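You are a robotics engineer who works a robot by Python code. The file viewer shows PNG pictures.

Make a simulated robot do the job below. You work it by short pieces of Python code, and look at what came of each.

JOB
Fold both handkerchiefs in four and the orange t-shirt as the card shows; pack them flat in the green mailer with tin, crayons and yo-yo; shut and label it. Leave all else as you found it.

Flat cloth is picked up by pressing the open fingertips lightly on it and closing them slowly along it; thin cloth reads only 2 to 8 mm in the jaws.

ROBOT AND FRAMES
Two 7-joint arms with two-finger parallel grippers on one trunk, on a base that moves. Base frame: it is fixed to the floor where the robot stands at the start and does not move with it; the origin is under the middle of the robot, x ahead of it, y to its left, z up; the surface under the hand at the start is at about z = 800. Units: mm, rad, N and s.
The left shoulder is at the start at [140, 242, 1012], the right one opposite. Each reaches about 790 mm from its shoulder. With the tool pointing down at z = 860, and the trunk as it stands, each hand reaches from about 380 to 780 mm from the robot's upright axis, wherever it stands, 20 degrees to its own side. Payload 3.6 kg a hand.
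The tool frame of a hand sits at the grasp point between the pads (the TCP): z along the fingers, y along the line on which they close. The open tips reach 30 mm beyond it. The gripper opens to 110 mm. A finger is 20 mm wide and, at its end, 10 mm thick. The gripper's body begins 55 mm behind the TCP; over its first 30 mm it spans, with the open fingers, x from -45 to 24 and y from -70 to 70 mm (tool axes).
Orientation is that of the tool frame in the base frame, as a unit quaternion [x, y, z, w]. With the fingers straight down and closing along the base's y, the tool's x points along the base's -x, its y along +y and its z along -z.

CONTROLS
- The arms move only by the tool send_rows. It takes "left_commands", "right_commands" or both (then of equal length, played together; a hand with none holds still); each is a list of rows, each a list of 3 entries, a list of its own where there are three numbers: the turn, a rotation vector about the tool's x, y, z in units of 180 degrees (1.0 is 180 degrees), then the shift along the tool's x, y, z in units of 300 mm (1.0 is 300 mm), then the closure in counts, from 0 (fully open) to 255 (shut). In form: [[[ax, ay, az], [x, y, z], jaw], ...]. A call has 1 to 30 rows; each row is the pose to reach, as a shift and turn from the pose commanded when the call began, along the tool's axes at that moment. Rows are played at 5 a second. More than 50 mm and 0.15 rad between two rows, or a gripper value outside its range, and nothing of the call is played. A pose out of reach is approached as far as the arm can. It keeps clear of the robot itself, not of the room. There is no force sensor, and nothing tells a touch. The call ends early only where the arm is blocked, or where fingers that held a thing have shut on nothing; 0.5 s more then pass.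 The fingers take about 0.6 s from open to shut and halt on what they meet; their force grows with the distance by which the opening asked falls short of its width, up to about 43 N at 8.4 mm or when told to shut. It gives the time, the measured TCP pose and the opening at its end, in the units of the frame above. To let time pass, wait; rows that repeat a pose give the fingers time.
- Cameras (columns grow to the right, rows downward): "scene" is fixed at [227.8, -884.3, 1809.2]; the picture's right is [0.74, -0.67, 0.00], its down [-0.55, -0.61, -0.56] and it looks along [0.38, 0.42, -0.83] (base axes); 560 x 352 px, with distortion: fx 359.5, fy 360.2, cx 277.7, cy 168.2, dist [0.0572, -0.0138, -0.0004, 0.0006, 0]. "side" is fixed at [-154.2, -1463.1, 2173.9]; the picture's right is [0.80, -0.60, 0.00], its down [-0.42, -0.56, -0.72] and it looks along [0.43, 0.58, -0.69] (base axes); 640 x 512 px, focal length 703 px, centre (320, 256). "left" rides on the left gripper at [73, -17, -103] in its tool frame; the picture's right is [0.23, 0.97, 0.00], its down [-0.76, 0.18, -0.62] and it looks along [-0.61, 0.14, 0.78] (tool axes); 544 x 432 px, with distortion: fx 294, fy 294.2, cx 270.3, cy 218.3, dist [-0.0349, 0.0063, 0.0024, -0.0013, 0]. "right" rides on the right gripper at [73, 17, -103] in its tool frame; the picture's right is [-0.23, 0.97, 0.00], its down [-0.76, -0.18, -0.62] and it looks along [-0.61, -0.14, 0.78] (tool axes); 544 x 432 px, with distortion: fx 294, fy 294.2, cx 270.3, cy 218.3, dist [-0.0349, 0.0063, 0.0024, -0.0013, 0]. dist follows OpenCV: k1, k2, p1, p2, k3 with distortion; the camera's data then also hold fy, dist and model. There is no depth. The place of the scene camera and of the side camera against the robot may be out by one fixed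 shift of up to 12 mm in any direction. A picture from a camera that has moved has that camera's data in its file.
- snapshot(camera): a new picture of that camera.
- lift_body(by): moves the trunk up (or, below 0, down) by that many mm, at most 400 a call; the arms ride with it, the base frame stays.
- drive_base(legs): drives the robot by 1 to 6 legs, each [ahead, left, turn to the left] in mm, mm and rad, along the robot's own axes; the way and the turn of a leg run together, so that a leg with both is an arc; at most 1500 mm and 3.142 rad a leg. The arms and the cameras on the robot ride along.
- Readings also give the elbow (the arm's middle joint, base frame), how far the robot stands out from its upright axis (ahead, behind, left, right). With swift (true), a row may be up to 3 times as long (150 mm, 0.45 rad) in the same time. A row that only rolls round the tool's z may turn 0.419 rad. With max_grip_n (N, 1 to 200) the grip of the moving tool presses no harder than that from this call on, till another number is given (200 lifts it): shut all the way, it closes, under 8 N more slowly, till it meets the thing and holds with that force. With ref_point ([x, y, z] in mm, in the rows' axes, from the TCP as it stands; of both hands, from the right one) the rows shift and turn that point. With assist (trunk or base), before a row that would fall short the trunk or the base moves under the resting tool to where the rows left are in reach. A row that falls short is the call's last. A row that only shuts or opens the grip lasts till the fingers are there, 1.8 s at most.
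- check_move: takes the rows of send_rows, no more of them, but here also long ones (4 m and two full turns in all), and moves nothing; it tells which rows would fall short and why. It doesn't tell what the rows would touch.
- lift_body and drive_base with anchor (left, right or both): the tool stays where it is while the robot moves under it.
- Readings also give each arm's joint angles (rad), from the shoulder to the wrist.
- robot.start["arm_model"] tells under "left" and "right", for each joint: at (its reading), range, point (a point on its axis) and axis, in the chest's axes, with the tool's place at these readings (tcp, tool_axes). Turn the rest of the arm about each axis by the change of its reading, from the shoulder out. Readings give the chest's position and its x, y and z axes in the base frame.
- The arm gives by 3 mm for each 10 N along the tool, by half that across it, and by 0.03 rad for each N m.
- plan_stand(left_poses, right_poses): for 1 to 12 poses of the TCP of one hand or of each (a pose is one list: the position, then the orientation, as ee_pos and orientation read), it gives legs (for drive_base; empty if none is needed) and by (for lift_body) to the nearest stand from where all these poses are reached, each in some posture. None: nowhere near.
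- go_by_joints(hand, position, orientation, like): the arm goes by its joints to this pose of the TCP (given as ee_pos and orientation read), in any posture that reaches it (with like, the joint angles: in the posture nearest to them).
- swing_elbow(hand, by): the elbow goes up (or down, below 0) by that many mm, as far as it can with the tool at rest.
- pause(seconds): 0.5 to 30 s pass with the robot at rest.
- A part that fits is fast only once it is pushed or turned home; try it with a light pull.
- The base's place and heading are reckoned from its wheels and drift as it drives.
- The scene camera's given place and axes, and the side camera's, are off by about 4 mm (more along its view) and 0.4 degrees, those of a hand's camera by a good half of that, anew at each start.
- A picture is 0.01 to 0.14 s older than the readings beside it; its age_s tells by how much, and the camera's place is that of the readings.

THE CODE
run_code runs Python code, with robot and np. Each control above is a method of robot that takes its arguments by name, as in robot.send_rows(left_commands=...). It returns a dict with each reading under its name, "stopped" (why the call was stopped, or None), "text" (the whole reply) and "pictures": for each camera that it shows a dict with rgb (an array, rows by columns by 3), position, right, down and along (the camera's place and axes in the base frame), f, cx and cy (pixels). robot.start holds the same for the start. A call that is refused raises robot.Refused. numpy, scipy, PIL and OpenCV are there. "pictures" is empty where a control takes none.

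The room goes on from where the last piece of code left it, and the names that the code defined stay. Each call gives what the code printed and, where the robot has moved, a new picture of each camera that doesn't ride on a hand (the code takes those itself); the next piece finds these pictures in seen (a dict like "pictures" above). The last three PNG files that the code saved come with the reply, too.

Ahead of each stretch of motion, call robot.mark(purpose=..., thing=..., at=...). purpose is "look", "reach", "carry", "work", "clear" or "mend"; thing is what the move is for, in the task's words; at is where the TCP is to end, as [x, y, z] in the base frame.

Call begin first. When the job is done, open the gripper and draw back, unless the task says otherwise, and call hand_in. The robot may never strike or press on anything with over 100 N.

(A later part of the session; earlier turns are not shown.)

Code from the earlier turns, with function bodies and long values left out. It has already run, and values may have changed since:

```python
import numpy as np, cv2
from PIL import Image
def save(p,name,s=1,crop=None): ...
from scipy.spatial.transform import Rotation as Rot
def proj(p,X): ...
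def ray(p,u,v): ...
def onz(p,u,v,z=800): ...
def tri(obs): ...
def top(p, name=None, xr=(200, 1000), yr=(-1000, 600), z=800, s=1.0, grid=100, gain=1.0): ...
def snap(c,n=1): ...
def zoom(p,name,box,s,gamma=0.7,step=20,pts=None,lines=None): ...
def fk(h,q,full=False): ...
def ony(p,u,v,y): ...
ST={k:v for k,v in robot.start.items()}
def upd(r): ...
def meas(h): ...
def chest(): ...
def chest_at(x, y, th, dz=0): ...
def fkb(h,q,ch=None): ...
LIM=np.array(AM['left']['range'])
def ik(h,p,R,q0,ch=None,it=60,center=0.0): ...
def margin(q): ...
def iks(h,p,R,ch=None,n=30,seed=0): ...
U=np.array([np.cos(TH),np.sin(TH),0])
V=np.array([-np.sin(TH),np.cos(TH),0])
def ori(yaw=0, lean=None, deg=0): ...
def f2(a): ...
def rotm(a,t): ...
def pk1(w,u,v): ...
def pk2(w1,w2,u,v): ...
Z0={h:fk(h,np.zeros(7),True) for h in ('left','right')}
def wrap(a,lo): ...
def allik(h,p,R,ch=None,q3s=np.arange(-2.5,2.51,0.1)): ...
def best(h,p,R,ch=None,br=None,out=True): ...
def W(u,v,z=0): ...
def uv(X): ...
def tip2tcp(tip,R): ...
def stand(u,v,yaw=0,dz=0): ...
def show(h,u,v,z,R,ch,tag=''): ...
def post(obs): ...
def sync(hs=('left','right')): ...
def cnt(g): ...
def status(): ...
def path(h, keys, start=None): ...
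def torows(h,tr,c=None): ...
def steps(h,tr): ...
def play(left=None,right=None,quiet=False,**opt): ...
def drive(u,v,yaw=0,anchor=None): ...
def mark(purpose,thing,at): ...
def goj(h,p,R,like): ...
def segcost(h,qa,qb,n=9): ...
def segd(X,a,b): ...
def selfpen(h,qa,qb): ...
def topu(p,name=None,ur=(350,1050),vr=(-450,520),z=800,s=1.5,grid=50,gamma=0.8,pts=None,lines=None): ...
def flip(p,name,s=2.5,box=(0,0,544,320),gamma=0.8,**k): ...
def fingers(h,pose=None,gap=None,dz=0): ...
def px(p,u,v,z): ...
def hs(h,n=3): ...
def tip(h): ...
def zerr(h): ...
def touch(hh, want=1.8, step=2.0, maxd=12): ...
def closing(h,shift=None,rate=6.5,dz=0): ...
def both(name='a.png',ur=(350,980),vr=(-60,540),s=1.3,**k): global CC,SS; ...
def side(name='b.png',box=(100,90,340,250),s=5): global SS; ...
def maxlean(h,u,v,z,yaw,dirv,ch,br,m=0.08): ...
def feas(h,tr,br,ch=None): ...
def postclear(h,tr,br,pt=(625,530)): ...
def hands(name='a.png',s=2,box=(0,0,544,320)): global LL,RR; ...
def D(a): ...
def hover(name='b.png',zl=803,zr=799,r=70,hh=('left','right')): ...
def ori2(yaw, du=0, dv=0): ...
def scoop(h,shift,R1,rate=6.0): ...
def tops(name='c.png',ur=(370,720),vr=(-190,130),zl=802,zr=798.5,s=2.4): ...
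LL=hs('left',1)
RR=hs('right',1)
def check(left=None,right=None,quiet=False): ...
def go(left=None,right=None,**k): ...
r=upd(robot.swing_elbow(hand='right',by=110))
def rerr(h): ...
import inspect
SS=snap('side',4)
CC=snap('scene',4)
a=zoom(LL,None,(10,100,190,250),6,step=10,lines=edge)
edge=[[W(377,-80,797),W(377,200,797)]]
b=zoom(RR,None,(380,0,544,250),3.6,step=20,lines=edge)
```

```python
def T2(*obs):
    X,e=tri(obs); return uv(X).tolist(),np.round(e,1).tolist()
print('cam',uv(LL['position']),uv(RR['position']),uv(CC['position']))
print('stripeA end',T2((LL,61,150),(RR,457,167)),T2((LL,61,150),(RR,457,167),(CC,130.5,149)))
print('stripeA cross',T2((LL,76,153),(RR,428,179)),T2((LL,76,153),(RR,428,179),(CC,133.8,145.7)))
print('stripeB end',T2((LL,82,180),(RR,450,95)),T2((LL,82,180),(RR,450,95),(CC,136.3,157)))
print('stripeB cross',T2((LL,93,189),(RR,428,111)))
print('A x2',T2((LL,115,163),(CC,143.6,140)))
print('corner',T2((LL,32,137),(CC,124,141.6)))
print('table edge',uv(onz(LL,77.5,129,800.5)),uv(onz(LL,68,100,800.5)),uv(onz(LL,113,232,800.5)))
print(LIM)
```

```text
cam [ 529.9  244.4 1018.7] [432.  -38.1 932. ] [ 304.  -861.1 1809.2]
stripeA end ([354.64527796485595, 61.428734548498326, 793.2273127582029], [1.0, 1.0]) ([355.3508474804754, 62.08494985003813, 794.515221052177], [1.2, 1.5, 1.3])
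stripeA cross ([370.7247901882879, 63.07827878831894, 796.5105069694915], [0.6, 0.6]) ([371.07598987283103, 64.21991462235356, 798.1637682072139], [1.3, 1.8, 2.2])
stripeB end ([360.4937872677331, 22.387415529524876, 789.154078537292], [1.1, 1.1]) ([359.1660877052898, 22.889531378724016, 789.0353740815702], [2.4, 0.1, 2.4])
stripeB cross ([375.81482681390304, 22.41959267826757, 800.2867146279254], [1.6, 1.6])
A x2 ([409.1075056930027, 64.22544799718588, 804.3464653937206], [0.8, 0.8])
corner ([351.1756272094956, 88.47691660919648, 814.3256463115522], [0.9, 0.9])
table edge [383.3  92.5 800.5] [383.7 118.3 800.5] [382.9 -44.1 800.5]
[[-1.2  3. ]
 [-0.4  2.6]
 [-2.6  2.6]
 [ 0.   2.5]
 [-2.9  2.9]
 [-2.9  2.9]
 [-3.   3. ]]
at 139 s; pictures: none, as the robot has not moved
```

```python
def ori3(yaw,dv,du): return Rot.from_rotvec(V*np.radians(du))*Rot.from_rotvec(-U*np.radians(dv))*ori(yaw)
OL=lambda du: ori3(-90,12,du)
OR=lambda du: ori3(-270,-12,du)
for bu,dz in ((-150,0),(-110,0),(-80,0),(-110,80),(-60,120)):
    ch=stand(bu,30,0,dz); print('--',bu,dz)
    for (u,z,du) in ((345,800,-80),(376,797,-85),(376,797,-75),(480,1040,-50),(400,925,-30),(520,808,0),(520,808,15)):
        show('left',u,72,z,OL(du),ch,du); show('right',u,-8,z,OR(du),ch,du)
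```

```text
0.55, -1.5, 2.21, -2.31, 1.73, 2.69] el[297.0, 407.0, 1094.0] m0.30 | [2.59, 0.5, -1.9, 2.21, 1.85, -1.27, 0.49] el[257.0, 395.0, 1185.0] m0.30
r -30 400 -8  | [2.1, 0.51, -1.4, 2.2, -2.41, 1.86, 2.62] el[307.0, -340.0, 1071.0] m0.32 | [2.59, 0.47, -1.9, 2.2, 1.85, -1.26, 0.5] el[258.0, -331.0, 1188.0] m0.32
l 0 520 72  | [1.95, 0.32, -1.6, 1.28, -1.91, 1.67, 2.02] el[333.0, 339.0, 1023.0] m0.72 | [1.83, 0.31, -1.4, 1.28, 2.15, -1.83, -0.02] el[333.0, 336.0, 993.0] m0.71
r 0 520 -8  | [1.95, 0.29, -1.6, 1.26, -1.91, 1.67, 2.03] el[333.0, -275.0, 1024.0] m0.69 | [1.83, 0.28, -1.4, 1.26, 2.15, -1.83, -0.02] el[333.0, -273.0, 993.0] m0.68
l 15 520 72  | [1.93, 0.15, -1.6, 0.86, -1.86, 1.98, 1.68] el[340.0, 286.0, 1017.0] m0.55 | [1.73, 0.1, -1.1, 0.86, 2.33, -2.32, 0.07] el[337.0, 275.0, 968.0] m0.50
r 15 520 -8  | [1.93, 0.12, -1.6, 0.84, -1.86, 1.98, 1.67] el[340.0, -221.0, 1017.0] m0.52 | [1.77, 0.09, -1.2, 0.84, 2.36, -2.24, 0.01] el[338.0, -214.0, 979.0] m0.49
-- -80 0
l -80 345 72  | [1.26, 0.38, -2.0, 2.51, 1.26, 2.67, 1.98] el[288.0, 362.0, 821.0] m0.01 | [1.26, 0.38, -2.0, 2.51, 0.37, -2.67, 1.09] el[288.0, 362.0, 821.0] m0.01
r -80 345 -8  | [1.27, 0.35, -2.0, 2.49, 1.25, 2.71, 1.96] el[291.0, -296.0, 822.0] m0.03 | [1.27, 0.35, -2.0, 2.49, 0.42, -2.71, 1.13] el[291.0, -296.0, 822.0] m0.03
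l -85 376 72  | [1.41, 0.38, -2.1, 2.41, 1.36, 2.61, 2.2] el[313.0, 361.0, 856.0] m0.10 | [1.41, 0.38, -2.1, 2.41, 0.36, -2.61, 1.2] el[313.0, 361.0, 856.0] m0.10
r -85 376 -8  | [1.43, 0.34, -2.1, 2.39, 1.35, 2.64, 2.18] el[316.0, -295.0, 858.0] m0.12 | [1.43, 0.34, -2.1, 2.39, 0.41, -2.64, 1.24] el[316.0, -295.0, 858.0] m0.12
l -75 376 72  | [1.58, 0.33, -2.1, 2.49, 1.6, 2.74, 2.26] el[339.0, 347.0, 898.0] m0.02 | [1.58, 0.33, -2.1, 2.49, 0.81, -2.74, 1.47] el[339.0, 347.0, 898.0] m0.02
r -75 376 -8  | [1.59, 0.29, -2.1, 2.48, 1.59, 2.77, 2.24] el[342.0, -280.0, 902.0] m0.04 | [2.19, -0.27, -2.5, 2.48, 1.54, -2.74, 2.47] el[348.0, -115.0, 1071.0] m0.04
l -50 480 72  | [2.42, 0.54, -1.5, 2.13, -2.42, 1.71, 2.61] el[304.0, 406.0, 1150.0] m0.38 | [2.51, 0.54, -1.6, 2.13, 1.75, -1.6, 0.5] el[291.0, 406.0, 1170.0] m0.38
r -50 480 -8  | [2.42, 0.51, -1.5, 2.11, -2.43, 1.71, 2.62] el[305.0, -342.0, 1152.0] m0.38 | [2.51, 0.52, -1.6, 2.11, 1.75, -1.6, 0.51] el[293.0, -342.0, 1173.0] m0.40
l -30 400 72  | [2.24, 0.54, -1.5, 2.31, -2.3, 1.75, 2.79] el[324.0, 405.0, 1104.0] m0.21 | [2.75, 0.46, -2.0, 2.31, 1.85, -1.14, 0.55] el[261.0, 384.0, 1221.0] m0.21
r -30 400 -8  | [2.13, 0.5, -1.4, 2.29, -2.4, 1.89, 2.71] el[336.0, -338.0, 1080.0] m0.22 | [2.65, 0.46, -1.9, 2.29, 1.86, -1.25, 0.59] el[278.0, -328.0, 1202.0] m0.22
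l 0 520 72  | [1.96, 0.38, -1.6, 1.45, -1.93, 1.65, 2.14] el[358.0, 358.0, 1024.0] m0.78 | [1.76, 0.35, -1.3, 1.45, 2.12, -1.93, 0.13] el[357.0, 352.0, 972.0] m0.74
r 0 520 -8  | [1.96, 0.35, -1.6, 1.44, -1.92, 1.65, 2.15] el[359.0, -294.0, 1025.0] m0.75 | [1.76, 0.33, -1.3, 1.44, 2.12, -1.93, 0.13] el[358.0, -288.0, 973.0] m0.73
l 15 520 72  | [1.94, 0.25, -1.6, 1.11, -1.82, 1.9, 1.85] el[367.0, 318.0, 1018.0] m0.65 | [1.68, 0.19, -1.1, 1.11, 2.37, -2.33, 0.22] el[363.0, 304.0, 952.0] m0.49
r 15 520 -8  | [1.94, 0.22, -1.6, 1.09, -1.82, 1.9, 1.85] el[367.0, -254.0, 1018.0] m0.62 | [1.68, 0.17, -1.1, 1.09, 2.36, -2.33, 0.22] el[363.0, -240.0, 953.0] m0.50
-- -110 80
l -80 345 72  | [1.36, 0.36, -2.2, 2.24, 1.52, 2.44, 2.52] el[274.0, 357.0, 920.0] m0.28 | [1.36, 0.36, -2.2, 2.24, 0.26, -2.44, 1.26] el[274.0, 357.0, 920.0] m0.28
r -80 345 -8  | [1.37, 0.33, -2.2, 2.22, 1.53, 2.46, 2.51] el[276.0, -291.0, 920.0] m0.29 | [1.37, 0.33, -2.2, 2.22, 0.3, -2.46, 1.28] el[276.0, -291.0, 920.0] m0.29
l -85 376 72  | [0.45, 0.49, -1.2, 2.13, 1.66, 1.27, 2.61] el[68.0, 392.0, 806.0] m0.39 | [1.29, 0.42, -2.1, 2.13, -0.02, -2.19, 1.05] el[258.0, 375.0, 908.0] m0.39
r -85 376 -8  | [0.35, 0.42, -1.1, 2.11, 1.67, 1.15, 2.59] el[43.0, -317.0, 797.0] m0.40 | [1.29, 0.39, -2.1, 2.11, 0.0, -2.2, 1.06] el[260.0, -310.0, 908.0] m0.40
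l -75 376 72  | [1.4, 0.42, -2.1, 2.23, 1.83, 2.19, 2.7] el[277.0, 374.0, 934.0] m0.28 | [1.49, 0.36, -2.2, 2.23, 0.36, -2.28, 1.26] el[295.0, 357.0, 954.0] m0.28
r -75 376 -8  | [1.4, 0.39, -2.1, 2.22, 1.84, 2.21, 2.69] el[279.0, -308.0, 934.0] m0.30 | [1.5, 0.33, -2.2, 2.22, 0.4, -2.3, 1.28] el[297.0, -292.0, 955.0] m0.30
l -50 480 72  | [2.23, 0.55, -1.6, 2.15, -2.64, 1.63, 2.7] el[295.0, 407.0, 1179.0] m0.22 | [2.51, 0.5, -1.9, 2.15, 1.44, -1.33, 0.57] el[269.0, 395.0, 1247.0] m0.36
r -50 480 -8  | [2.23, 0.52, -1.6, 2.14, -2.64, 1.63, 2.71] el[298.0, -343.0, 1181.0] m0.22 | [2.52, 0.47, -1.9, 2.14, 1.45, -1.33, 0.58] el[271.0, -331.0, 1250.0] m0.38
l -30 400 72  | [1.91, 0.54, -1.5, 2.27, -2.63, 1.8, 2.69] el[309.0, 406.0, 1094.0] m0.23 | [2.72, 0.28, -2.3, 2.27, 1.45, -0.83, 0.7] el[253.0, 334.0, 1300.0] m0.24
r -30 400 -8  | [1.91, 0.51, -1.5, 2.25, -2.64, 1.8, 2.7] el[312.0, -342.0, 1094.0] m0.23 | [2.63, 0.32, -2.2, 2.25, 1.49, -0.96, 0.69] el[267.0, -289.0, 1278.0] m0.26
l 0 520 72  | [1.79, 0.3, -1.6, 1.25, -1.99, 1.55, 2.05] el[331.0, 335.0, 1054.0] m0.71 | [1.79, 0.3, -1.6, 1.25, 2.06, -1.55, -0.18] el[331.0, 335.0, 1054.0] m0.71
r 0 520 -8  | [1.79, 0.28, -1.6, 1.23, -1.99, 1.55, 2.05] el[332.0, -272.0, 1054.0] m0.68 | [1.79, 0.28, -1.6, 1.23, 2.06, -1.55, -0.18] el[332.0, -272.0, 1054.0] m0.68
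l 15 520 72  | [1.79, 0.12, -1.6, 0.81, -1.88, 1.84, 1.69] el[338.0, 279.0, 1052.0] m0.52 | [1.71, 0.12, -1.4, 0.81, 2.29, -1.96, -0.22] el[335.0, 277.0, 1033.0] m0.52
r 15 520 -8  | [1.79, 0.09, -1.6, 0.78, -1.88, 1.84, 1.68] el[337.0, -214.0, 1052.0] m0.49 | [1.75, 0.09, -1.5, 0.78, 2.35, -1.9, -0.26] el[336.0, -213.0, 1043.0] m0.49
-- -60 120
l -80 345 72  | [1.12, 0.37, -2.2, 2.15, 1.31, 2.44, 2.46] el[276.0, 359.0, 908.0] m0.36 | [1.12, 0.37, -2.2, 2.15, 0.05, -2.44, 1.2] el[276.0, 359.0, 908.0] m0.36
r -80 345 -8  | [1.04, 0.39, -2.1, 2.14, 1.35, 2.3, 2.49] el[255.0, -310.0, 894.0] m0.37 | [1.04, 0.39, -2.1, 2.14, -0.11, -2.3, 1.03] el[255.0, -310.0, 894.0] m0.37
l -85 376 72  | [1.08, 0.42, -2.1, 2.05, 1.38, 2.21, 2.62] el[265.0, 373.0, 904.0] m0.38 | [1.08, 0.42, -2.1, 2.05, -0.2, -2.21, 1.04] el[265.0, 373.0, 904.0] m0.46
r -85 376 -8  | [1.08, 0.39, -2.1, 2.04, 1.39, 2.22, 2.61] el[267.0, -309.0, 903.0] m0.39 | [0.99, 0.43, -2.0, 2.04, -0.32, -2.09, 0.91] el[245.0, -320.0, 891.0] m0.48
l -75 376 72  | [1.26, 0.36, -2.2, 2.17, 1.58, 2.35, 2.62] el[305.0, 359.0, 936.0] m0.34 | [1.26, 0.36, -2.2, 2.17, 0.19, -2.35, 1.23] el[305.0, 359.0, 936.0] m0.34
r -75 376 -8  | [1.26, 0.33, -2.2, 2.16, 1.59, 2.37, 2.62] el[307.0, -294.0, 936.0] m0.35 | [1.26, 0.33, -2.2, 2.16, 0.22, -2.37, 1.25] el[307.0, -294.0, 936.0] m0.35
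l -50 480 72  | [2.77, 0.33, -2.2, 2.35, -2.5, 1.14, -2.83] el[288.0, 350.0, 1350.0] m0.16 | [2.77, 0.33, -2.2, 2.35, 1.26, -1.14, 0.93] el[288.0, 350.0, 1350.0] m0.16
r -50 480 -8  | [2.78, 0.3, -2.2, 2.33, -2.49, 1.13, -2.81] el[287.0, -282.0, 1354.0] m0.18 | [2.78, 0.3, -2.2, 2.33, 1.27, -1.13, 0.95] el[287.0, -282.0, 1354.0] m0.18
l -30 400 72  | [2.77, 0.08, -2.4, 2.43, -2.45, 0.79, -2.36] el[299.0, 276.0, 1354.0] m0.08 | [2.77, 0.08, -2.4, 2.43, 1.1, -0.79, 1.19] el[299.0, 276.0, 1354.0] m0.08
r -30 400 -8  | [2.79, 0.03, -2.4, 2.41, -2.43, 0.75, -2.32] el[293.0, -204.0, 1358.0] m0.10 | [2.79, 0.03, -2.4, 2.41, 1.1, -0.75, 1.22] el[293.0, -204.0, 1358.0] m0.10
l 0 520 72  | [1.69, 0.39, -1.6, 1.49, -2.1, 1.49, 2.23] el[369.0, 361.0, 1066.0] m0.76 | [1.69, 0.39, -1.6, 1.49, 1.9, -1.49, -0.04] el[369.0, 361.0, 1066.0] m0.79
r 0 520 -8  | [1.69, 0.36, -1.6, 1.47, -2.1, 1.49, 2.24] el[370.0, -298.0, 1065.0] m0.76 | [1.69, 0.36, -1.6, 1.47, 1.9, -1.49, -0.04] el[370.0, -298.0, 1065.0] m0.77
l 15 520 72  | [1.7, 0.27, -1.6, 1.16, -1.9, 1.69, 1.94] el[379.0, 324.0, 1066.0] m0.67 | [1.59, 0.26, -1.4, 1.16, 2.17, -1.85, -0.09] el[372.0, 322.0, 1039.0] m0.66
r 15 520 -8  | [1.7, 0.24, -1.6, 1.14, -1.9, 1.69, 1.94] el[379.0, -260.0, 1066.0] m0.64 | [1.65, 0.24, -1.5, 1.14, 2.22, -1.77, -0.13] el[376.0, -260.0, 1052.0] m0.64
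at 139 s; pictures: none, as the robot has not moved
```

```python
for bu,dz,cv in ((-150,0,12),(-190,0,12),(-150,0,22),(-130,60,15)):
    ch=stand(bu,30,0,dz); print('--',bu,dz,cv)
    for (u,z,du) in ((345,800,-80),(376,797,-80),(400,880,-65),(480,1040,-50),(400,925,-30),(520,808,0),(520,808,15)):
        show('left',u,72,z,ori3(-90,cv,du),ch,du)
```

```text
-- -150 0 12
l -80 345 72  | [1.96, 0.11, -2.4, 2.39, 1.89, 2.71, 2.77] el[300.0, 284.0, 1005.0] m0.12 | [1.96, 0.11, -2.4, 2.39, 1.06, -2.71, 1.94] el[300.0, 284.0, 1005.0] m0.12
l -80 376 72  | [1.78, 0.34, -2.2, 2.32, 2.01, 2.31, 2.78] el[284.0, 352.0, 955.0] m0.19 | [1.88, 0.26, -2.3, 2.32, 0.69, -2.37, 1.51] el[294.0, 329.0, 984.0] m0.19
l -65 400 72  | [1.76, 0.52, -1.6, 2.41, 2.71, 2.05, 2.56] el[269.0, 400.0, 967.0] m0.10 | [2.66, 0.1, -2.4, 2.41, 0.91, -1.51, 1.5] el[231.0, 280.0, 1209.0] m0.10
l -50 480 72  | [2.41, 0.51, -1.6, 1.9, -2.36, 1.51, 2.54] el[241.0, 396.0, 1147.0] m0.47 | [2.32, 0.51, -1.5, 1.9, 1.66, -1.61, 0.28] el[250.0, 395.0, 1128.0] m0.62
l -30 400 72  | [2.07, 0.53, -1.4, 2.08, -2.41, 1.81, 2.51] el[267.0, 402.0, 1061.0] m0.44 | [2.53, 0.5, -1.9, 2.08, 1.85, -1.26, 0.36] el[228.0, 394.0, 1170.0] m0.44
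l 0 520 72  | [1.95, 0.2, -1.6, 1.0, -1.9, 1.7, 1.84] el[299.0, 304.0, 1022.0] m0.61 | [1.9, 0.2, -1.5, 1.0, 2.22, -1.77, -0.22] el[299.0, 304.0, 1010.0] m0.60
l 15 520 72  | none | none
-- -190 0 12
l -80 345 72  | [1.7, 0.41, -2.1, 2.31, 2.03, 2.2, 2.74] el[234.0, 370.0, 936.0] m0.21 | [1.91, 0.27, -2.3, 2.31, 0.67, -2.31, 1.48] el[254.0, 330.0, 992.0] m0.21
l -80 376 72  | [1.45, 0.53, -1.8, 2.22, 2.11, 1.88, 2.68] el[199.0, 402.0, 880.0] m0.29 | [1.84, 0.36, -2.2, 2.22, 0.47, -2.08, 1.23] el[246.0, 358.0, 974.0] m0.29
l -65 400 72  | [1.27, 0.44, -1.1, 2.29, 2.59, 1.97, 2.09] el[191.0, 380.0, 848.0] m0.23 | [2.5, 0.27, -2.3, 2.29, 0.86, -1.48, 1.22] el[214.0, 332.0, 1165.0] m0.23
l -50 480 72  | [2.36, 0.47, -1.6, 1.74, -2.35, 1.45, 2.45] el[211.0, 385.0, 1137.0] m0.52 | [2.12, 0.44, -1.3, 1.74, 1.58, -1.72, 0.15] el[233.0, 378.0, 1081.0] m0.77
l -30 400 72  | [2.13, 0.51, -1.5, 1.93, -2.31, 1.65, 2.48] el[226.0, 397.0, 1076.0] m0.53 | [2.3, 0.51, -1.7, 1.93, 1.84, -1.45, 0.28] el[214.0, 396.0, 1118.0] m0.58
l 0 520 72  | [1.94, 0.01, -1.6, 0.56, -1.9, 1.77, 1.56] el[259.0, 244.0, 1020.0] m0.41 | [1.94, 0.01, -1.6, 0.56, 2.34, -1.77, -0.48] el[259.0, 244.0, 1020.0] m0.41
l 15 520 72  | none | none
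-- -150 0 22
l -80 345 72  | [1.8, 0.43, -2.3, 2.43, 1.95, 2.13, 2.9] el[276.0, 379.0, 961.0] m0.08 | [1.91, 0.34, -2.4, 2.43, 0.39, -2.22, 1.41] el[288.0, 353.0, 988.0] m0.08
l -80 376 72  | [1.47, 0.64, -1.9, 2.35, 2.09, 1.7, 2.8] el[224.0, 434.0, 889.0] m0.16 | [1.95, 0.36, -2.4, 2.35, 0.31, -2.04, 1.35] el[287.0, 360.0, 1002.0] m0.16
l -65 400 72  | [1.34, 0.62, -1.2, 2.45, 2.79, 1.74, 2.33] el[219.0, 429.0, 874.0] m0.07 | [2.66, 0.21, -2.5, 2.45, 0.56, -1.37, 1.49] el[230.0, 318.0, 1205.0] m0.07
l -50 480 72  | [2.29, 0.61, -1.5, 1.93, -2.3, 1.35, 2.48] el[239.0, 426.0, 1115.0] m0.52 | [2.38, 0.62, -1.6, 1.93, 1.61, -1.26, 0.1] el[231.0, 426.0, 1133.0] m0.58
l -30 400 72  | [2.13, 0.66, -1.5, 2.13, -2.21, 1.44, 2.61] el[245.0, 437.0, 1071.0] m0.39 | [2.57, 0.59, -2.0, 2.13, 1.76, -0.97, 0.2] el[211.0, 422.0, 1171.0] m0.39
l 0 520 72  | [1.93, 0.3, -1.6, 1.08, -1.71, 1.54, 1.85] el[294.0, 335.0, 1016.0] m0.70 | [1.78, 0.29, -1.3, 1.08, 2.15, -1.74, -0.28] el[293.0, 331.0, 978.0] m0.69
l 15 520 72  | [1.91, 0.03, -1.6, 0.47, -1.74, 1.97, 1.42] el[300.0, 251.0, 1010.0] m0.44 | [1.82, 0.02, -1.2, 0.47, 2.38, -2.11, -0.32] el[299.0, 248.0, 993.0] m0.42
-- -130 60 15
l -80 345 72  | [1.56, 0.33, -2.3, 2.28, 1.68, 2.41, 2.68] el[285.0, 350.0, 951.0] m0.23 | [1.56, 0.33, -2.3, 2.28, 0.38, -2.41, 1.38] el[285.0, 350.0, 951.0] m0.23
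l -80 376 72  | [1.25, 0.54, -1.9, 2.22, 1.84, 1.88, 2.71] el[223.0, 407.0, 891.0] m0.29 | [1.53, 0.41, -2.2, 2.22, 0.19, -2.15, 1.16] el[276.0, 372.0, 947.0] m0.29
l -65 400 72  | [1.79, 0.52, -1.9, 2.43, 2.57, 1.94, 2.83] el[289.0, 401.0, 1028.0] m0.09 | [2.34, 0.17, -2.4, 2.43, 0.8, -1.8, 1.53] el[299.0, 303.0, 1183.0] m0.09
l -50 480 72  | [2.26, 0.57, -1.6, 2.07, -2.53, 1.49, 2.66] el[269.0, 414.0, 1167.0] m0.34 | [2.44, 0.55, -1.8, 2.07, 1.47, -1.31, 0.4] el[253.0, 409.0, 1208.0] m0.44
l -30 400 72  | [1.97, 0.59, -1.5, 2.21, -2.5, 1.66, 2.67] el[283.0, 418.0, 1091.0] m0.30 | [2.64, 0.41, -2.2, 2.21, 1.54, -0.9, 0.51] el[240.0, 373.0, 1256.0] m0.30
l 0 520 72  | [1.83, 0.29, -1.6, 1.16, -1.9, 1.54, 1.96] el[313.0, 330.0, 1045.0] m0.69 | [1.83, 0.29, -1.6, 1.16, 2.14, -1.54, -0.28] el[313.0, 330.0, 1045.0] m0.69
l 15 520 72  | [1.82, 0.07, -1.6, 0.64, -1.84, 1.88, 1.56] el[319.0, 261.0, 1042.0] m0.47 | [1.76, 0.06, -1.4, 0.64, 2.36, -1.97, -0.32] el[317.0, 260.0, 1028.0] m0.46
at 139 s; pictures: none, as the robot has not moved
```

```python
mark('clear','blue handkerchief',W(500,-10,960))
tr=path('right',[(W(452,34,830),None,None,2),(W(500,-10,930),ori2(-262,0,0),60,4)])
go(right=tr)
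mark('reach','blue handkerchief',W(283,-10,960))
drive(-165,30)
```

```text
l uv [544.3 155.5 929.2] tip [544.2 151.1 899.5] err [-0.7  1.4 -0.5] 0.01 gap 45.9 q [2.01, 0.68, -1.34, 1.97, 2.49, -2.05, 0.37] el [ 444.8  445.4 1043.9]
r uv [501.2  -9.9 960.2] tip [501.1  -9.6 930.2] err [1.2 0.1 0.2] 0.01 gap 59.5 q [2.31, 0.37, -1.55, 1.9, -1.8, 1.95, 2.35] el [ 468.9 -298.2 1129.2]
base [52.1 27.4] 0.4 chest [ 171.3   26.8 1017.7] t 140.9 stopped None
l uv [329.3 153.9 929.7] tip [329.2 149.4 900. ] err [0. 0. 0.] 0.0 gap 45.9 q [2.01, 0.68, -1.34, 1.97, 2.49, -2.05, 0.37] el [ 232.1  443.8 1044.1]
r uv [285.2 -11.3 960.3] tip [285.1 -11.1 930.3] err [0. 0. 0.] 0.0 gap 59.5 q [2.31, 0.37, -1.55, 1.9, -1.8, 1.95, 2.35] el [ 250.9 -299.4 1129. ]
base [-165.9   29. ] 0.1 chest [ -44.7   27.8 1017.9] t 142.9 stopped None
at 143 s; pictures: scene, side
```

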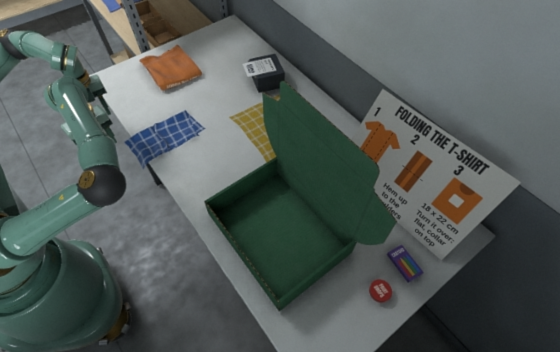

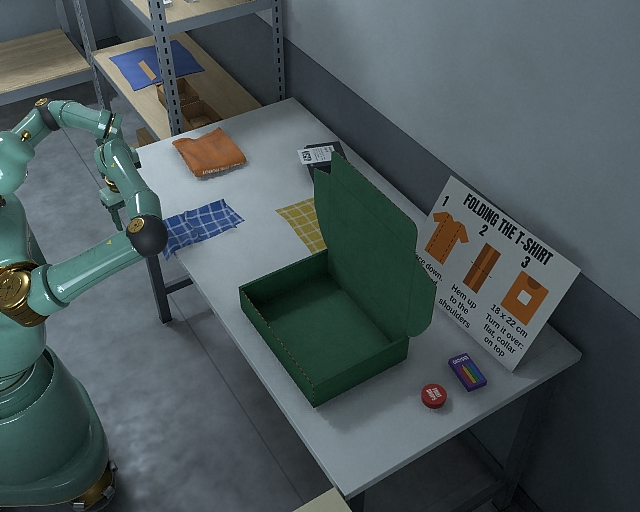

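```python
both('a.png',ur=(300,680),vr=(-100,180),s=2.4,grid=20)
def simj(h,q1,n=10):
    q0=np.array(ST[h+'_joint angles'])
    for s in np.linspace(0,1,n+1):
        q=q0+(np.array(q1)-q0)*s; p,R,ps,ax=fkb(h,q)
        pts=[p+R@np.array(a) for a in ((0,40,30),(0,-40,30),(-45,70,-55),(-45,-70,-55),(24,70,-55),(24,-70,-55),(95,0,-103))]
        P=uv(np.array(pts)); print(round(s,1),'tip',np.round(uv(p+30*R[:,2])).tolist(),'min z',P[:,2].min().round(),'max u',P[:,0].max().round(),'max v',P[:,1].max().round(),'wrist',np.round(uv(ps[5])).tolist(),'el',np.round(uv(ps[3])).tolist())
for tgt,du in (((335,-20,830),-80),((370,-20,900),-70)):
    R=OR(du); s=[o for o in allik('right',tip2tcp(W(*tgt),R),R,None,np.arange(-2.5,0,0.1)) if o[0][5]<0]
    for o in s: print(f2(o[0]),np.round(uv(o[1])).tolist())
    o=best('right',tip2tcp(W(*tgt),R),R,None,-1)
    if o: simj('right',o[0])
```

```text
[2.26, -0.09, -2.5, 2.46, 1.25, -2.57, 2.18] [272.0, -168.0, 1094.0]
[2.12, 0.08, -2.4, 2.46, 1.14, -2.64, 1.98] [284.0, -219.0, 1054.0]
[1.99, 0.2, -2.3, 2.46, 1.0, -2.63, 1.76] [284.0, -256.0, 1015.0]
[1.87, 0.3, -2.2, 2.46, 0.84, -2.57, 1.54] [277.0, -284.0, 980.0]
[1.75, 0.37, -2.1, 2.46, 0.69, -2.5, 1.33] [266.0, -304.0, 947.0]
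[1.63, 0.43, -2.0, 2.46, 0.55, -2.42, 1.14] [253.0, -320.0, 918.0]
[1.52, 0.47, -1.9, 2.46, 0.43, -2.33, 0.97] [238.0, -331.0, 891.0]
[1.4, 0.5, -1.8, 2.46, 0.32, -2.25, 0.81] [221.0, -338.0, 866.0]
[1.29, 0.52, -1.7, 2.46, 0.22, -2.16, 0.66] [203.0, -343.0, 842.0]
[1.18, 0.52, -1.6, 2.46, 0.14, -2.08, 0.53] [184.0, -345.0, 820.0]
[1.07, 0.52, -1.5, 2.46, 0.06, -1.99, 0.39] [164.0, -344.0, 800.0]
[0.96, 0.51, -1.4, 2.46, -0.02, -1.91, 0.26] [142.0, -341.0, 780.0]
[0.84, 0.49, -1.3, 2.46, -0.09, -1.82, 0.13] [119.0, -335.0, 762.0]
[0.73, 0.45, -1.2, 2.46, -0.15, -1.72, 0.0] [93.0, -326.0, 745.0]
[0.62, 0.41, -1.1, 2.46, -0.21, -1.62, -0.14] [66.0, -314.0, 729.0]
[0.5, 0.34, -1.0, 2.46, -0.26, -1.51, -0.29] [36.0, -296.0, 716.0]
[0.38, 0.26, -0.9, 2.46, -0.3, -1.39, -0.45] [2.0, -273.0, 705.0]
[0.26, 0.16, -0.8, 2.46, -0.33, -1.25, -0.65] [-34.0, -242.0, 700.0]
[0.12, 0.01, -0.7, 2.46, -0.32, -1.1, -0.9] [-73.0, -199.0, 702.0]
[-0.03, -0.18, -0.6, 2.46, -0.25, -0.93, -1.24] [-114.0, -141.0, 720.0]
0.0 tip [284.0, -11.0, 931.0] min z 931.0 max u 357.0 max v 42.0 wrist [285.0, -12.0, 1151.0] el [251.0, -299.0, 1129.0]
0.1 tip [241.0, 51.0, 900.0] min z 898.0 max u 326.0 max v 100.0 wrist [273.0, 4.0, 1112.0] el [256.0, -285.0, 1127.0]
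0.2 tip [190.0, 109.0, 888.0] min z 885.0 max u 287.0 max v 141.0 wrist [258.0, 14.0, 1074.0] el [260.0, -271.0, 1124.0]
0.3 tip [157.0, 160.0, 891.0] min z 889.0 max u 258.0 max v 179.0 wrist [243.0, 19.0, 1037.0] el [264.0, -258.0, 1120.0]
0.4 tip [156.0, 198.0, 896.0] min z 877.0 max u 252.0 max v 211.0 wrist [225.0, 19.0, 1002.0] el [267.0, -244.0, 1117.0]
0.5 tip [187.0, 216.0, 886.0] min z 849.0 max u 265.0 max v 219.0 wrist [208.0, 13.0, 971.0] el [269.0, -231.0, 1113.0]
0.6 tip [237.0, 202.0, 859.0] min z 821.0 max u 289.0 max v 211.0 wrist [189.0, 4.0, 942.0] el [271.0, -218.0, 1109.0]
0.7 tip [286.0, 155.0, 826.0] min z 797.0 max u 320.0 max v 174.0 wrist [172.0, -9.0, 917.0] el [272.0, -205.0, 1105.0]
0.8 tip [321.0, 87.0, 807.0] min z 785.0 max u 347.0 max v 111.0 wrist [154.0, -26.0, 896.0] el [272.0, -192.0, 1102.0]
0.9 tip [337.0, 21.0, 811.0] min z 768.0 max u 353.0 max v 61.0 wrist [138.0, -45.0, 880.0] el [272.0, -180.0, 1098.0]
1.0 tip [335.0, -20.0, 830.0] min z 775.0 max u 342.0 max v 6.0 wrist [123.0, -66.0, 867.0] el [272.0, -168.0, 1094.0]
[2.88, -0.14, -2.5, 2.49, 0.9, -1.51, 1.81] [167.0, -152.0, 1250.0]
[2.72, 0.04, -2.4, 2.49, 0.96, -1.66, 1.64] [204.0, -208.0, 1223.0]
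[2.59, 0.18, -2.3, 2.49, 0.99, -1.77, 1.5] [228.0, -248.0, 1190.0]
[2.46, 0.28, -2.2, 2.49, 1.01, -1.87, 1.39] [244.0, -277.0, 1156.0]
[2.34, 0.36, -2.1, 2.49, 1.01, -1.95, 1.3] [254.0, -299.0, 1122.0]
[2.22, 0.41, -2.0, 2.49, 1.01, -2.02, 1.21] [259.0, -315.0, 1089.0]
[2.1, 0.46, -1.9, 2.49, 1.0, -2.08, 1.12] [262.0, -327.0, 1056.0]
[1.98, 0.49, -1.8, 2.49, 0.99, -2.12, 1.04] [262.0, -335.0, 1025.0]
[1.87, 0.5, -1.7, 2.49, 0.97, -2.16, 0.95] [260.0, -339.0, 995.0]
[1.76, 0.51, -1.6, 2.49, 0.94, -2.2, 0.87] [255.0, -341.0, 965.0]
[1.64, 0.51, -1.5, 2.49, 0.91, -2.22, 0.78] [249.0, -341.0, 936.0]
[1.53, 0.5, -1.4, 2.49, 0.88, -2.24, 0.68] [241.0, -338.0, 907.0]
[1.41, 0.47, -1.3, 2.49, 0.83, -2.25, 0.57] [231.0, -332.0, 879.0]
[1.29, 0.44, -1.2, 2.49, 0.78, -2.25, 0.45] [218.0, -322.0, 850.0]
[1.18, 0.39, -1.1, 2.49, 0.71, -2.23, 0.31] [203.0, -309.0, 821.0]
[1.06, 0.33, -1.0, 2.49, 0.63, -2.21, 0.16] [183.0, -291.0, 792.0]
[0.93, 0.24, -0.9, 2.49, 0.54, -2.16, -0.03] [159.0, -266.0, 765.0]
[0.8, 0.13, -0.8, 2.49, 0.43, -2.09, -0.25] [129.0, -233.0, 741.0]
[0.66, -0.02, -0.7, 2.49, 0.3, -1.99, -0.52] [91.0, -188.0, 722.0]
[0.49, -0.24, -0.6, 2.49, 0.15, -1.83, -0.87] [41.0, -122.0, 720.0]
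0.0 tip [284.0, -11.0, 931.0] min z 931.0 max u 357.0 max v 42.0 wrist [285.0, -12.0, 1151.0] el [251.0, -299.0, 1129.0]
0.1 tip [243.0, 34.0, 913.0] min z 911.0 max u 325.0 max v 91.0 wrist [264.0, 5.0, 1130.0] el [248.0, -284.0, 1144.0]
0.2 tip [198.0, 74.0, 900.0] min z 898.0 max u 287.0 max v 125.0 wrist [245.0, 17.0, 1107.0] el [244.0, -268.0, 1158.0]
0.3 tip [159.0, 109.0, 893.0] min z 893.0 max u 254.0 max v 149.0 wrist [228.0, 22.0, 1084.0] el [239.0, -253.0, 1172.0]
0.4 tip [137.0, 140.0, 890.0] min z 889.0 max u 235.0 max v 163.0 wrist [213.0, 22.0, 1060.0] el [232.0, -238.0, 1186.0]
0.5 tip [141.0, 164.0, 886.0] min z 882.0 max u 235.0 max v 182.0 wrist [201.0, 17.0, 1039.0] el [224.0, -223.0, 1199.0]
0.6 tip [171.0, 174.0, 876.0] min z 868.0 max u 252.0 max v 185.0 wrist [191.0, 7.0, 1019.0] el [215.0, -208.0, 1211.0]
0.7 tip [221.0, 161.0, 865.0] min z 850.0 max u 279.0 max v 165.0 wrist [183.0, -7.0, 1002.0] el [204.0, -194.0, 1222.0]
0.8 tip [280.0, 121.0, 859.0] min z 836.0 max u 312.0 max v 124.0 wrist [177.0, -24.0, 989.0] el [193.0, -180.0, 1232.0]
0.9 tip [334.0, 57.0, 869.0] min z 837.0 max u 358.0 max v 66.0 wrist [172.0, -44.0, 979.0] el [180.0, -166.0, 1242.0]
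1.0 tip [370.0, -20.0, 900.0] min z 861.0 max u 384.0 max v 6.0 wrist [168.0, -66.0, 974.0] el [167.0, -152.0, 1250.0]
at 143 s; pictures: a.png
```

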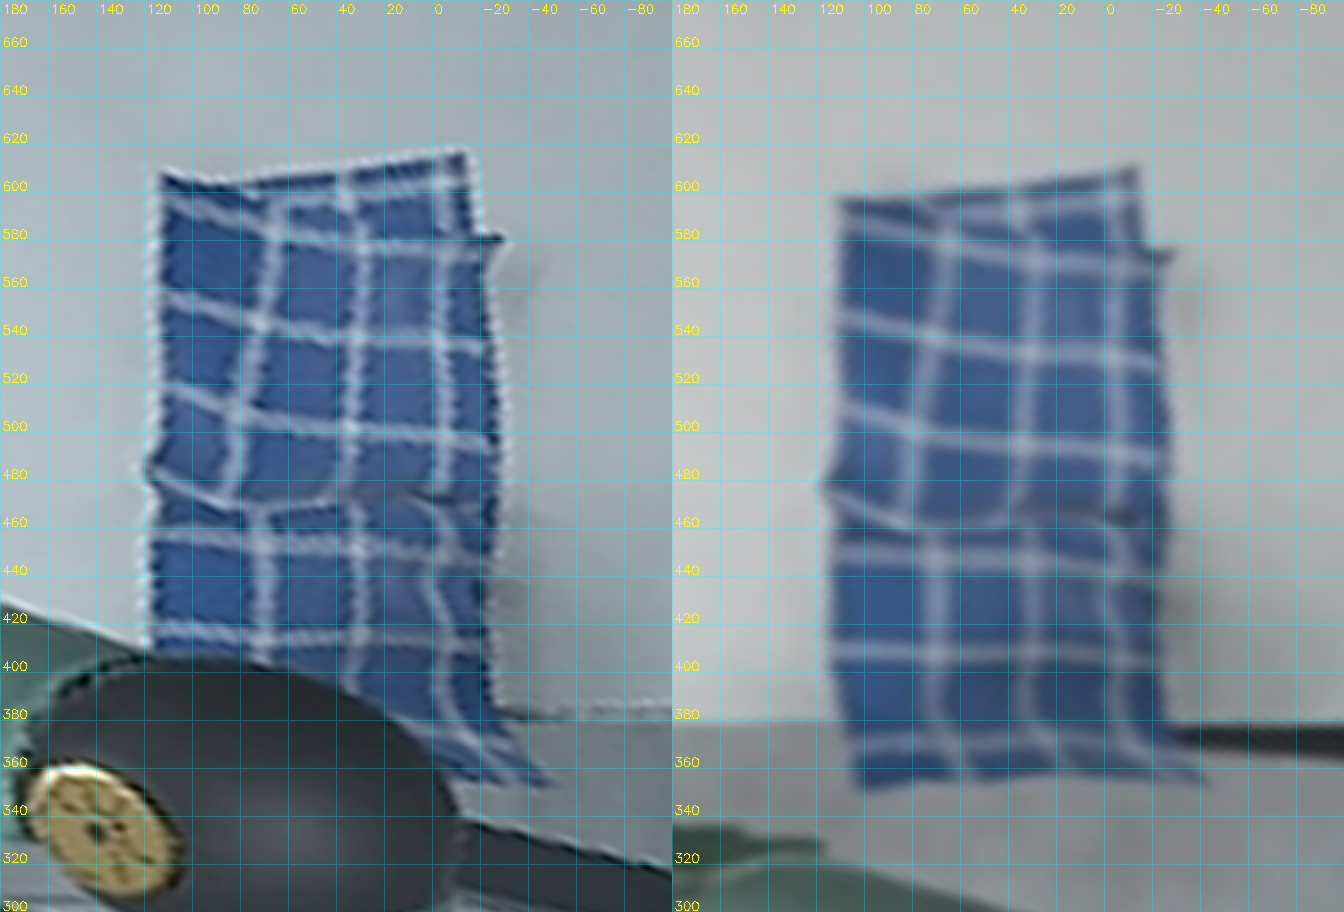

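```python
for tgt,du in (((322,-20,795),-90),((325,-30,790),-88)):
    R=OR(du); s=[o for o in allik('right',tip2tcp(W(*tgt),R),R,None,np.arange(-2.2,-1.55,0.1)) if o[0][5]<0]
    for o in s: print(f2(o[0]),np.round(uv(o[1])).tolist())
    if s: simj('right',s[2][0])
```

```text
[1.54, 0.36, -2.2, 2.32, 0.34, -2.56, 1.3] [246.0, -302.0, 887.0]
[1.44, 0.42, -2.1, 2.32, 0.14, -2.39, 1.08] [228.0, -319.0, 864.0]
[1.34, 0.47, -2.0, 2.32, -0.02, -2.25, 0.9] [209.0, -332.0, 843.0]
[1.23, 0.51, -1.9, 2.32, -0.15, -2.13, 0.76] [189.0, -342.0, 824.0]
[1.13, 0.53, -1.8, 2.32, -0.25, -2.01, 0.63] [169.0, -348.0, 807.0]
[1.03, 0.55, -1.7, 2.32, -0.34, -1.9, 0.51] [148.0, -352.0, 791.0]
[0.93, 0.56, -1.6, 2.32, -0.43, -1.79, 0.41] [126.0, -354.0, 777.0]
0.0 tip [284.0, -11.0, 931.0] min z 931.0 max u 357.0 max v 42.0 wrist [285.0, -12.0, 1151.0] el [251.0, -299.0, 1129.0]
0.1 tip [270.0, 44.0, 893.0] min z 891.0 max u 352.0 max v 91.0 wrist [292.0, -14.0, 1104.0] el [260.0, -302.0, 1100.0]
0.2 tip [246.0, 99.0, 876.0] min z 868.0 max u 333.0 max v 123.0 wrist [292.0, -17.0, 1057.0] el [267.0, -305.0, 1070.0]
0.3 tip [227.0, 146.0, 880.0] min z 865.0 max u 322.0 max v 168.0 wrist [286.0, -21.0, 1011.0] el [270.0, -309.0, 1040.0]
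0.4 tip [225.0, 177.0, 897.0] min z 866.0 max u 316.0 max v 192.0 wrist [274.0, -25.0, 968.0] el [271.0, -312.0, 1009.0]
0.5 tip [245.0, 189.0, 911.0] min z 851.0 max u 317.0 max v 192.0 wrist [256.0, -31.0, 927.0] el [268.0, -315.0, 979.0]
0.6 tip [280.0, 177.0, 911.0] min z 833.0 max u 326.0 max v 186.0 wrist [233.0, -37.0, 891.0] el [262.0, -319.0, 950.0]
0.7 tip [316.0, 145.0, 891.0] min z 811.0 max u 336.0 max v 162.0 wrist [206.0, -43.0, 859.0] el [253.0, -322.0, 921.0]
0.8 tip [339.0, 95.0, 857.0] min z 776.0 max u 350.0 max v 114.0 wrist [175.0, -50.0, 832.0] el [241.0, -325.0, 893.0]
0.9 tip [340.0, 36.0, 821.0] min z 743.0 max u 345.0 max v 60.0 wrist [142.0, -58.0, 811.0] el [226.0, -329.0, 867.0]
1.0 tip [322.0, -20.0, 795.0] min z 725.0 max u 322.0 max v 6.0 wrist [107.0, -66.0, 795.0] el [209.0, -332.0, 843.0]
[1.55, 0.4, -2.2, 2.34, 0.3, -2.48, 1.26] [243.0, -315.0, 890.0]
[1.45, 0.47, -2.1, 2.34, 0.13, -2.34, 1.06] [225.0, -332.0, 868.0]
[1.35, 0.51, -2.0, 2.34, -0.01, -2.21, 0.9] [207.0, -344.0, 848.0]
[1.24, 0.55, -1.9, 2.34, -0.13, -2.1, 0.76] [187.0, -353.0, 830.0]
[1.14, 0.57, -1.8, 2.34, -0.22, -1.99, 0.64] [168.0, -359.0, 813.0]
[1.04, 0.59, -1.7, 2.34, -0.31, -1.89, 0.53] [148.0, -363.0, 798.0]
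[0.94, 0.59, -1.6, 2.34, -0.38, -1.79, 0.43] [127.0, -364.0, 784.0]
0.0 tip [284.0, -11.0, 931.0] min z 931.0 max u 357.0 max v 42.0 wrist [285.0, -12.0, 1151.0] el [251.0, -299.0, 1129.0]
0.1 tip [270.0, 42.0, 893.0] min z 892.0 max u 352.0 max v 89.0 wrist [292.0, -16.0, 1104.0] el [260.0, -303.0, 1100.0]
0.2 tip [246.0, 96.0, 876.0] min z 869.0 max u 333.0 max v 120.0 wrist [292.0, -20.0, 1057.0] el [266.0, -308.0, 1071.0]
0.3 tip [227.0, 141.0, 880.0] min z 865.0 max u 323.0 max v 164.0 wrist [286.0, -25.0, 1012.0] el [269.0, -312.0, 1041.0]
0.4 tip [226.0, 172.0, 896.0] min z 867.0 max u 316.0 max v 187.0 wrist [275.0, -30.0, 969.0] el [269.0, -317.0, 1011.0]
0.5 tip [246.0, 183.0, 910.0] min z 851.0 max u 318.0 max v 186.0 wrist [257.0, -37.0, 929.0] el [266.0, -321.0, 981.0]
0.6 tip [281.0, 171.0, 910.0] min z 833.0 max u 327.0 max v 179.0 wrist [235.0, -43.0, 893.0] el [260.0, -326.0, 952.0]
0.7 tip [317.0, 138.0, 889.0] min z 810.0 max u 338.0 max v 154.0 wrist [208.0, -51.0, 861.0] el [250.0, -330.0, 924.0]
0.8 tip [341.0, 88.0, 854.0] min z 775.0 max u 353.0 max v 106.0 wrist [177.0, -59.0, 834.0] el [238.0, -335.0, 897.0]
0.9 tip [343.0, 28.0, 817.0] min z 742.0 max u 348.0 max v 51.0 wrist [145.0, -67.0, 813.0] el [224.0, -339.0, 871.0]
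1.0 tip [325.0, -30.0, 790.0] min z 723.0 max u 326.0 max v -4.0 wrist [110.0, -76.0, 797.0] el [207.0, -344.0, 848.0]
at 143 s; pictures: none, as the robot has not moved
```

```python
def handpts(p,R,g=60):
    L=[(x,y,z) for x in (-10,10) for y in (-g/2-12,-g/2,g/2,g/2+12) for z in np.linspace(-55,30,6)]
    L+=[(x,y,z) for x in (-45,-10,24) for y in np.linspace(-70,70,6) for z in (-55,-85)]
    L+=[(x,y,z) for x in (-45,0,45) for y in (-60,0,60) for z in (-115,-150,-190)]+[(95,y,z) for y in (-35,0,35) for z in (-90,-125)]
    return p+np.array(L,float)@R.T
from scipy.spatial.distance import cdist
pl,Rl=meas('left'); A=handpts(pl,Rl.as_matrix(),46)
for tgt,du in (((325,-100,790),-88),((330,-130,785),-88)):
    R=OR(du); s=[o for o in allik('right',tip2tcp(W(*tgt),R),R,None,np.arange(-2.0,-1.95,0.1)) if o[0][5]<0]
    q1=s[0][0]; print(f2(q1),uv(s[0][1])); q0=np.array(ST['right_joint angles'])
    for t in np.linspace(0,1,11):
        p,Rm,ps,ax=fkb('right',q0+(q1-q0)*t); B=handpts(p,Rm); print(round(t,1),cdist(A,B).min().round(),uv(B)[:,0].max().round(),end=' | ')
    print()
```

```text
[1.31, 0.81, -2.0, 2.44, -0.27, -1.94, 0.81] [ 159.1 -421.9  869.1]
0.0 79.0 357.0 | 0.1 41.0 368.0 | 0.2 26.0 372.0 | 0.3 21.0 366.0 | 0.4 16.0 360.0 | 0.5 8.0 355.0 | 0.6 25.0 355.0 | 0.7 60.0 348.0 | 0.8 114.0 356.0 | 0.9 178.0 351.0 | 1.0 227.0 329.0 | 
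[1.31, 0.94, -2.0, 2.43, -0.38, -1.8, 0.81] [ 135.5 -449.5  884.2]
0.0 79.0 357.0 | 0.1 46.0 370.0 | 0.2 34.0 376.0 | 0.3 31.0 374.0 | 0.4 18.0 370.0 | 0.5 20.0 365.0 | 0.6 43.0 364.0 | 0.7 84.0 356.0 | 0.8 138.0 362.0 | 0.9 205.0 356.0 | 1.0 255.0 334.0 |
at 143 s; pictures: none, as the robot has not moved
```

```python
mark('reach','blue handkerchief',W(335,265,875))
tl=path('left',[(W(340,265,845),ori3(-90,12,-10),66,5)])
R=OR(-89); p=tip2tcp(W(324,-15,793),R); q1=[o for o in allik('right',p,R,None,[-2.0]) if o[0][5]<0][0][0]
A=handpts(tl[-1][0],tl[-1][1].as_matrix(),66); q0=np.array(ST['right_joint angles'])
d=min(cdist(A,handpts(*fkb('right',q0+(q1-q0)*t)[:2])).min() for t in np.linspace(0,1,21)); print(d)
assert d>45
go(left=tl)
mark('reach','blue handkerchief',p)
r=goj('right',p,R,q1); print(r['stopped'])
```

```text
42.67827795446523
Traceback (most recent call last):
  File "code84", line 6, in <module>
    assert d>45
           ^^^^
AssertionError
at 143 s; pictures: none, as the robot has not moved
```

```python
mark('reach','blue handkerchief',W(335,285,875))
tl=path('left',[(W(340,282,845),ori3(-90,12,-10),66,5)])
A=handpts(tl[-1][0],tl[-1][1].as_matrix(),66)
d=min(cdist(A,handpts(*fkb('right',q0+(q1-q0)*t)[:2])).min() for t in np.linspace(0,1,21)); print(d)
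assert d>45
go(left=tl)
mark('reach','blue handkerchief',p)
r=goj('right',p,R,q1); print(r['stopped'])
RR=hs('right'); zoom(RR,'a.png',(0,0,544,432),2,step=0)
```

```text
59.14396143894397
l uv [335.1 288.8 874. ] tip [340.3 282.6 845.1] err [0.2 0.6 0.1] 0.003 gap 66.0 q [1.7, 1.16, -1.16, 2.15, 2.18, -1.85, -0.03] el [121.9 544.6 992.1]
r uv [285.5 -11.4 959.9] tip [285.3 -11.2 929.9] err [ 0.3 -0.1 -0.4] 0.003 gap 59.5 q [2.31, 0.37, -1.55, 1.9, -1.8, 1.95, 2.35] el [ 250.9 -299.4 1129. ]
base [-166.    28.9] 0.1 chest [ -44.4   27.7 1017.8] t 144.4 stopped None
l uv [334.9 288.7 873.7] tip [340.  282.4 844.8] err [ 0.   0.5 -0.2] 0.002 gap 66.0 q [1.7, 1.16, -1.16, 2.15, 2.18, -1.85, -0.03] el [121.9 544.6 992.1]
r uv [294.9 -21.  793.3] tip [324.2 -14.8 792.9] err [0. 0. 0.] 0.0 gap 59.5 q [1.3, 0.46, -1.96, 2.31, -0.03, -2.22, 0.85] el [ 205.6 -330.2  836. ]
base [-166.    28.9] 0.1 chest [ -44.6   27.8 1018.1] t 149.4 stopped None
None
at 149 s; pictures: scene, side, a.png
```

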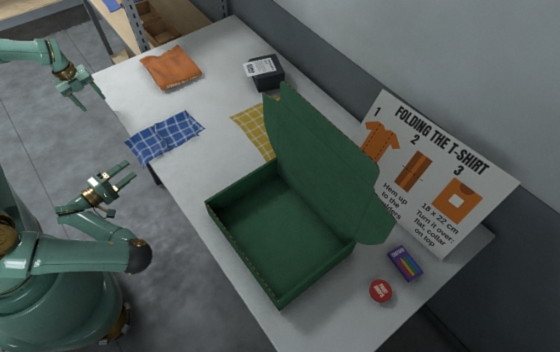

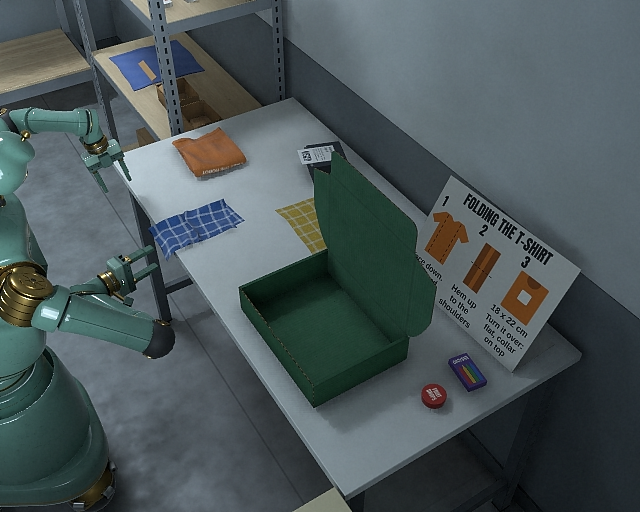

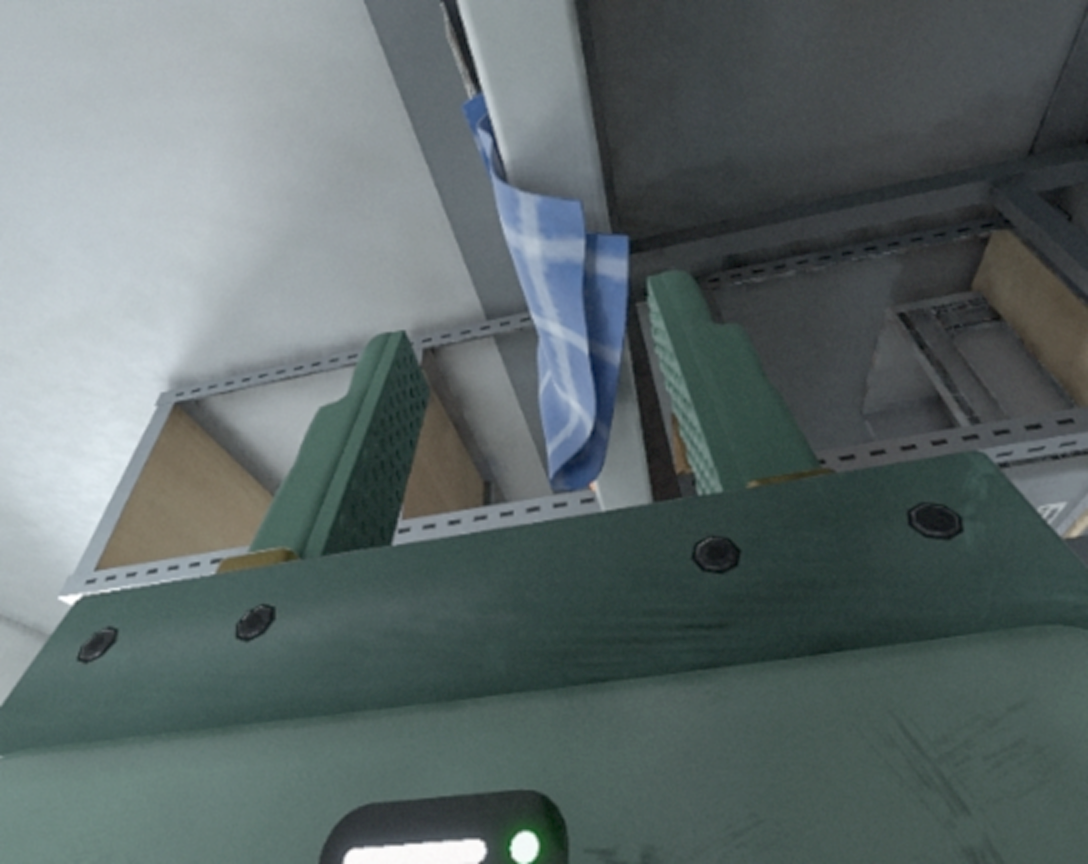

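```python
mark('reach','blue handkerchief',tip2tcp(W(326,82,793),OL(-89)))
tl=path('left',[(W(330,130,795),OL(-45),None,6),(W(326,82,793),OL(-89),None,7)])
pr,Rr=meas('right'); B=handpts(pr,Rr.as_matrix())
print([cdist(handpts(a[0],a[1].as_matrix(),66),B).min().round() for a in tl])
print([uv(handpts(a[0],a[1].as_matrix(),66))[:,0].max().round() for a in tl])
print(check(left=tl))
```

```text
[np.float64(215.0), np.float64(180.0), np.float64(151.0), np.float64(126.0), np.float64(107.0), np.float64(92.0), np.float64(82.0), np.float64(71.0), np.float64(64.0), np.float64(55.0), np.float64(49.0), np.float64(47.0), np.float64(44.0)]
[np.float64(384.0), np.float64(378.0), np.float64(375.0), np.float64(371.0), np.float64(367.0), np.float64(363.0), np.float64(359.0), np.float64(354.0), np.float64(349.0), np.float64(344.0), np.float64(339.0), np.float64(334.0), np.float64(329.0)]
left hand would fall short: row 5, 6, 7, 8, 9, 10, 11, 12, 13 (row 5: joint 4 at its end (1 is at the shoulder); short by 7.0 mm and 0.035 rad; another posture of the arm reaches the last pose; with assist the robot looks for a place from which the rows are in reach)
False
at 149 s; pictures: scene, side
```

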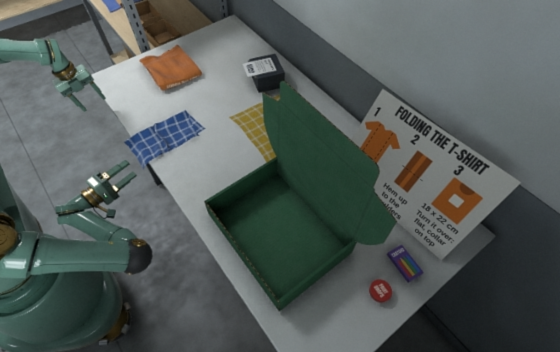

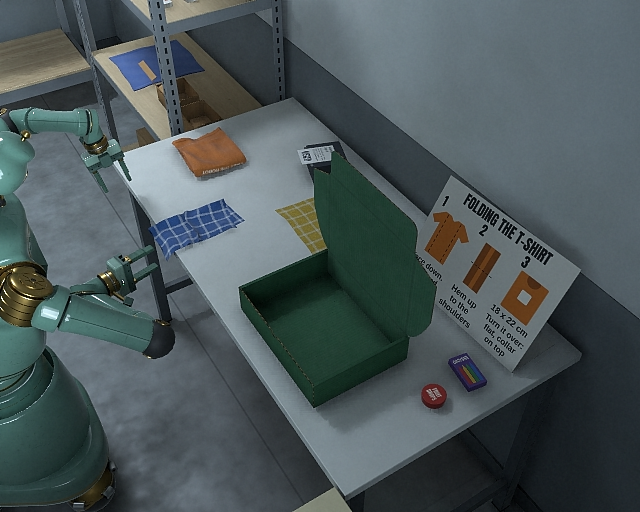

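```python
def wdist(h,tr,ch=None):
    c,A=ch or chest(); S=c+A@Z0[h][2][1]
    return [int(np.linalg.norm(a[0]-190*a[1].as_matrix()[:,2]-S)) for a in tr]
tl=path('left',[(W(330,120,790),ori3(-90,6,-25),24,5),(W(332,86,765),ori3(-90,6,-58),30,4),(W(326,82,793),OL(-89),66,5)])
print(wdist('left',tl))
print([int(cdist(handpts(a[0],a[1].as_matrix(),a[2]),B).min()) for a in tl])
print([int(uv(handpts(a[0],a[1].as_matrix(),a[2]))[:,0].max()) for a in tl]); print([int(uv(a[0])[1]) for a in tl])
print(check(left=tl))
```

```text
[315, 302, 296, 294, 293, 278, 269, 267, 269, 271, 274, 280, 285, 291]
[202, 158, 120, 92, 72, 61, 50, 44, 38, 41, 40, 41, 42, 43]
[387, 379, 371, 364, 358, 351, 350, 349, 347, 346, 343, 340, 335, 328]
[243, 203, 168, 141, 123, 110, 100, 92, 89, 88, 87, 87, 87, 88]
True
at 149 s; pictures: scene, side
```

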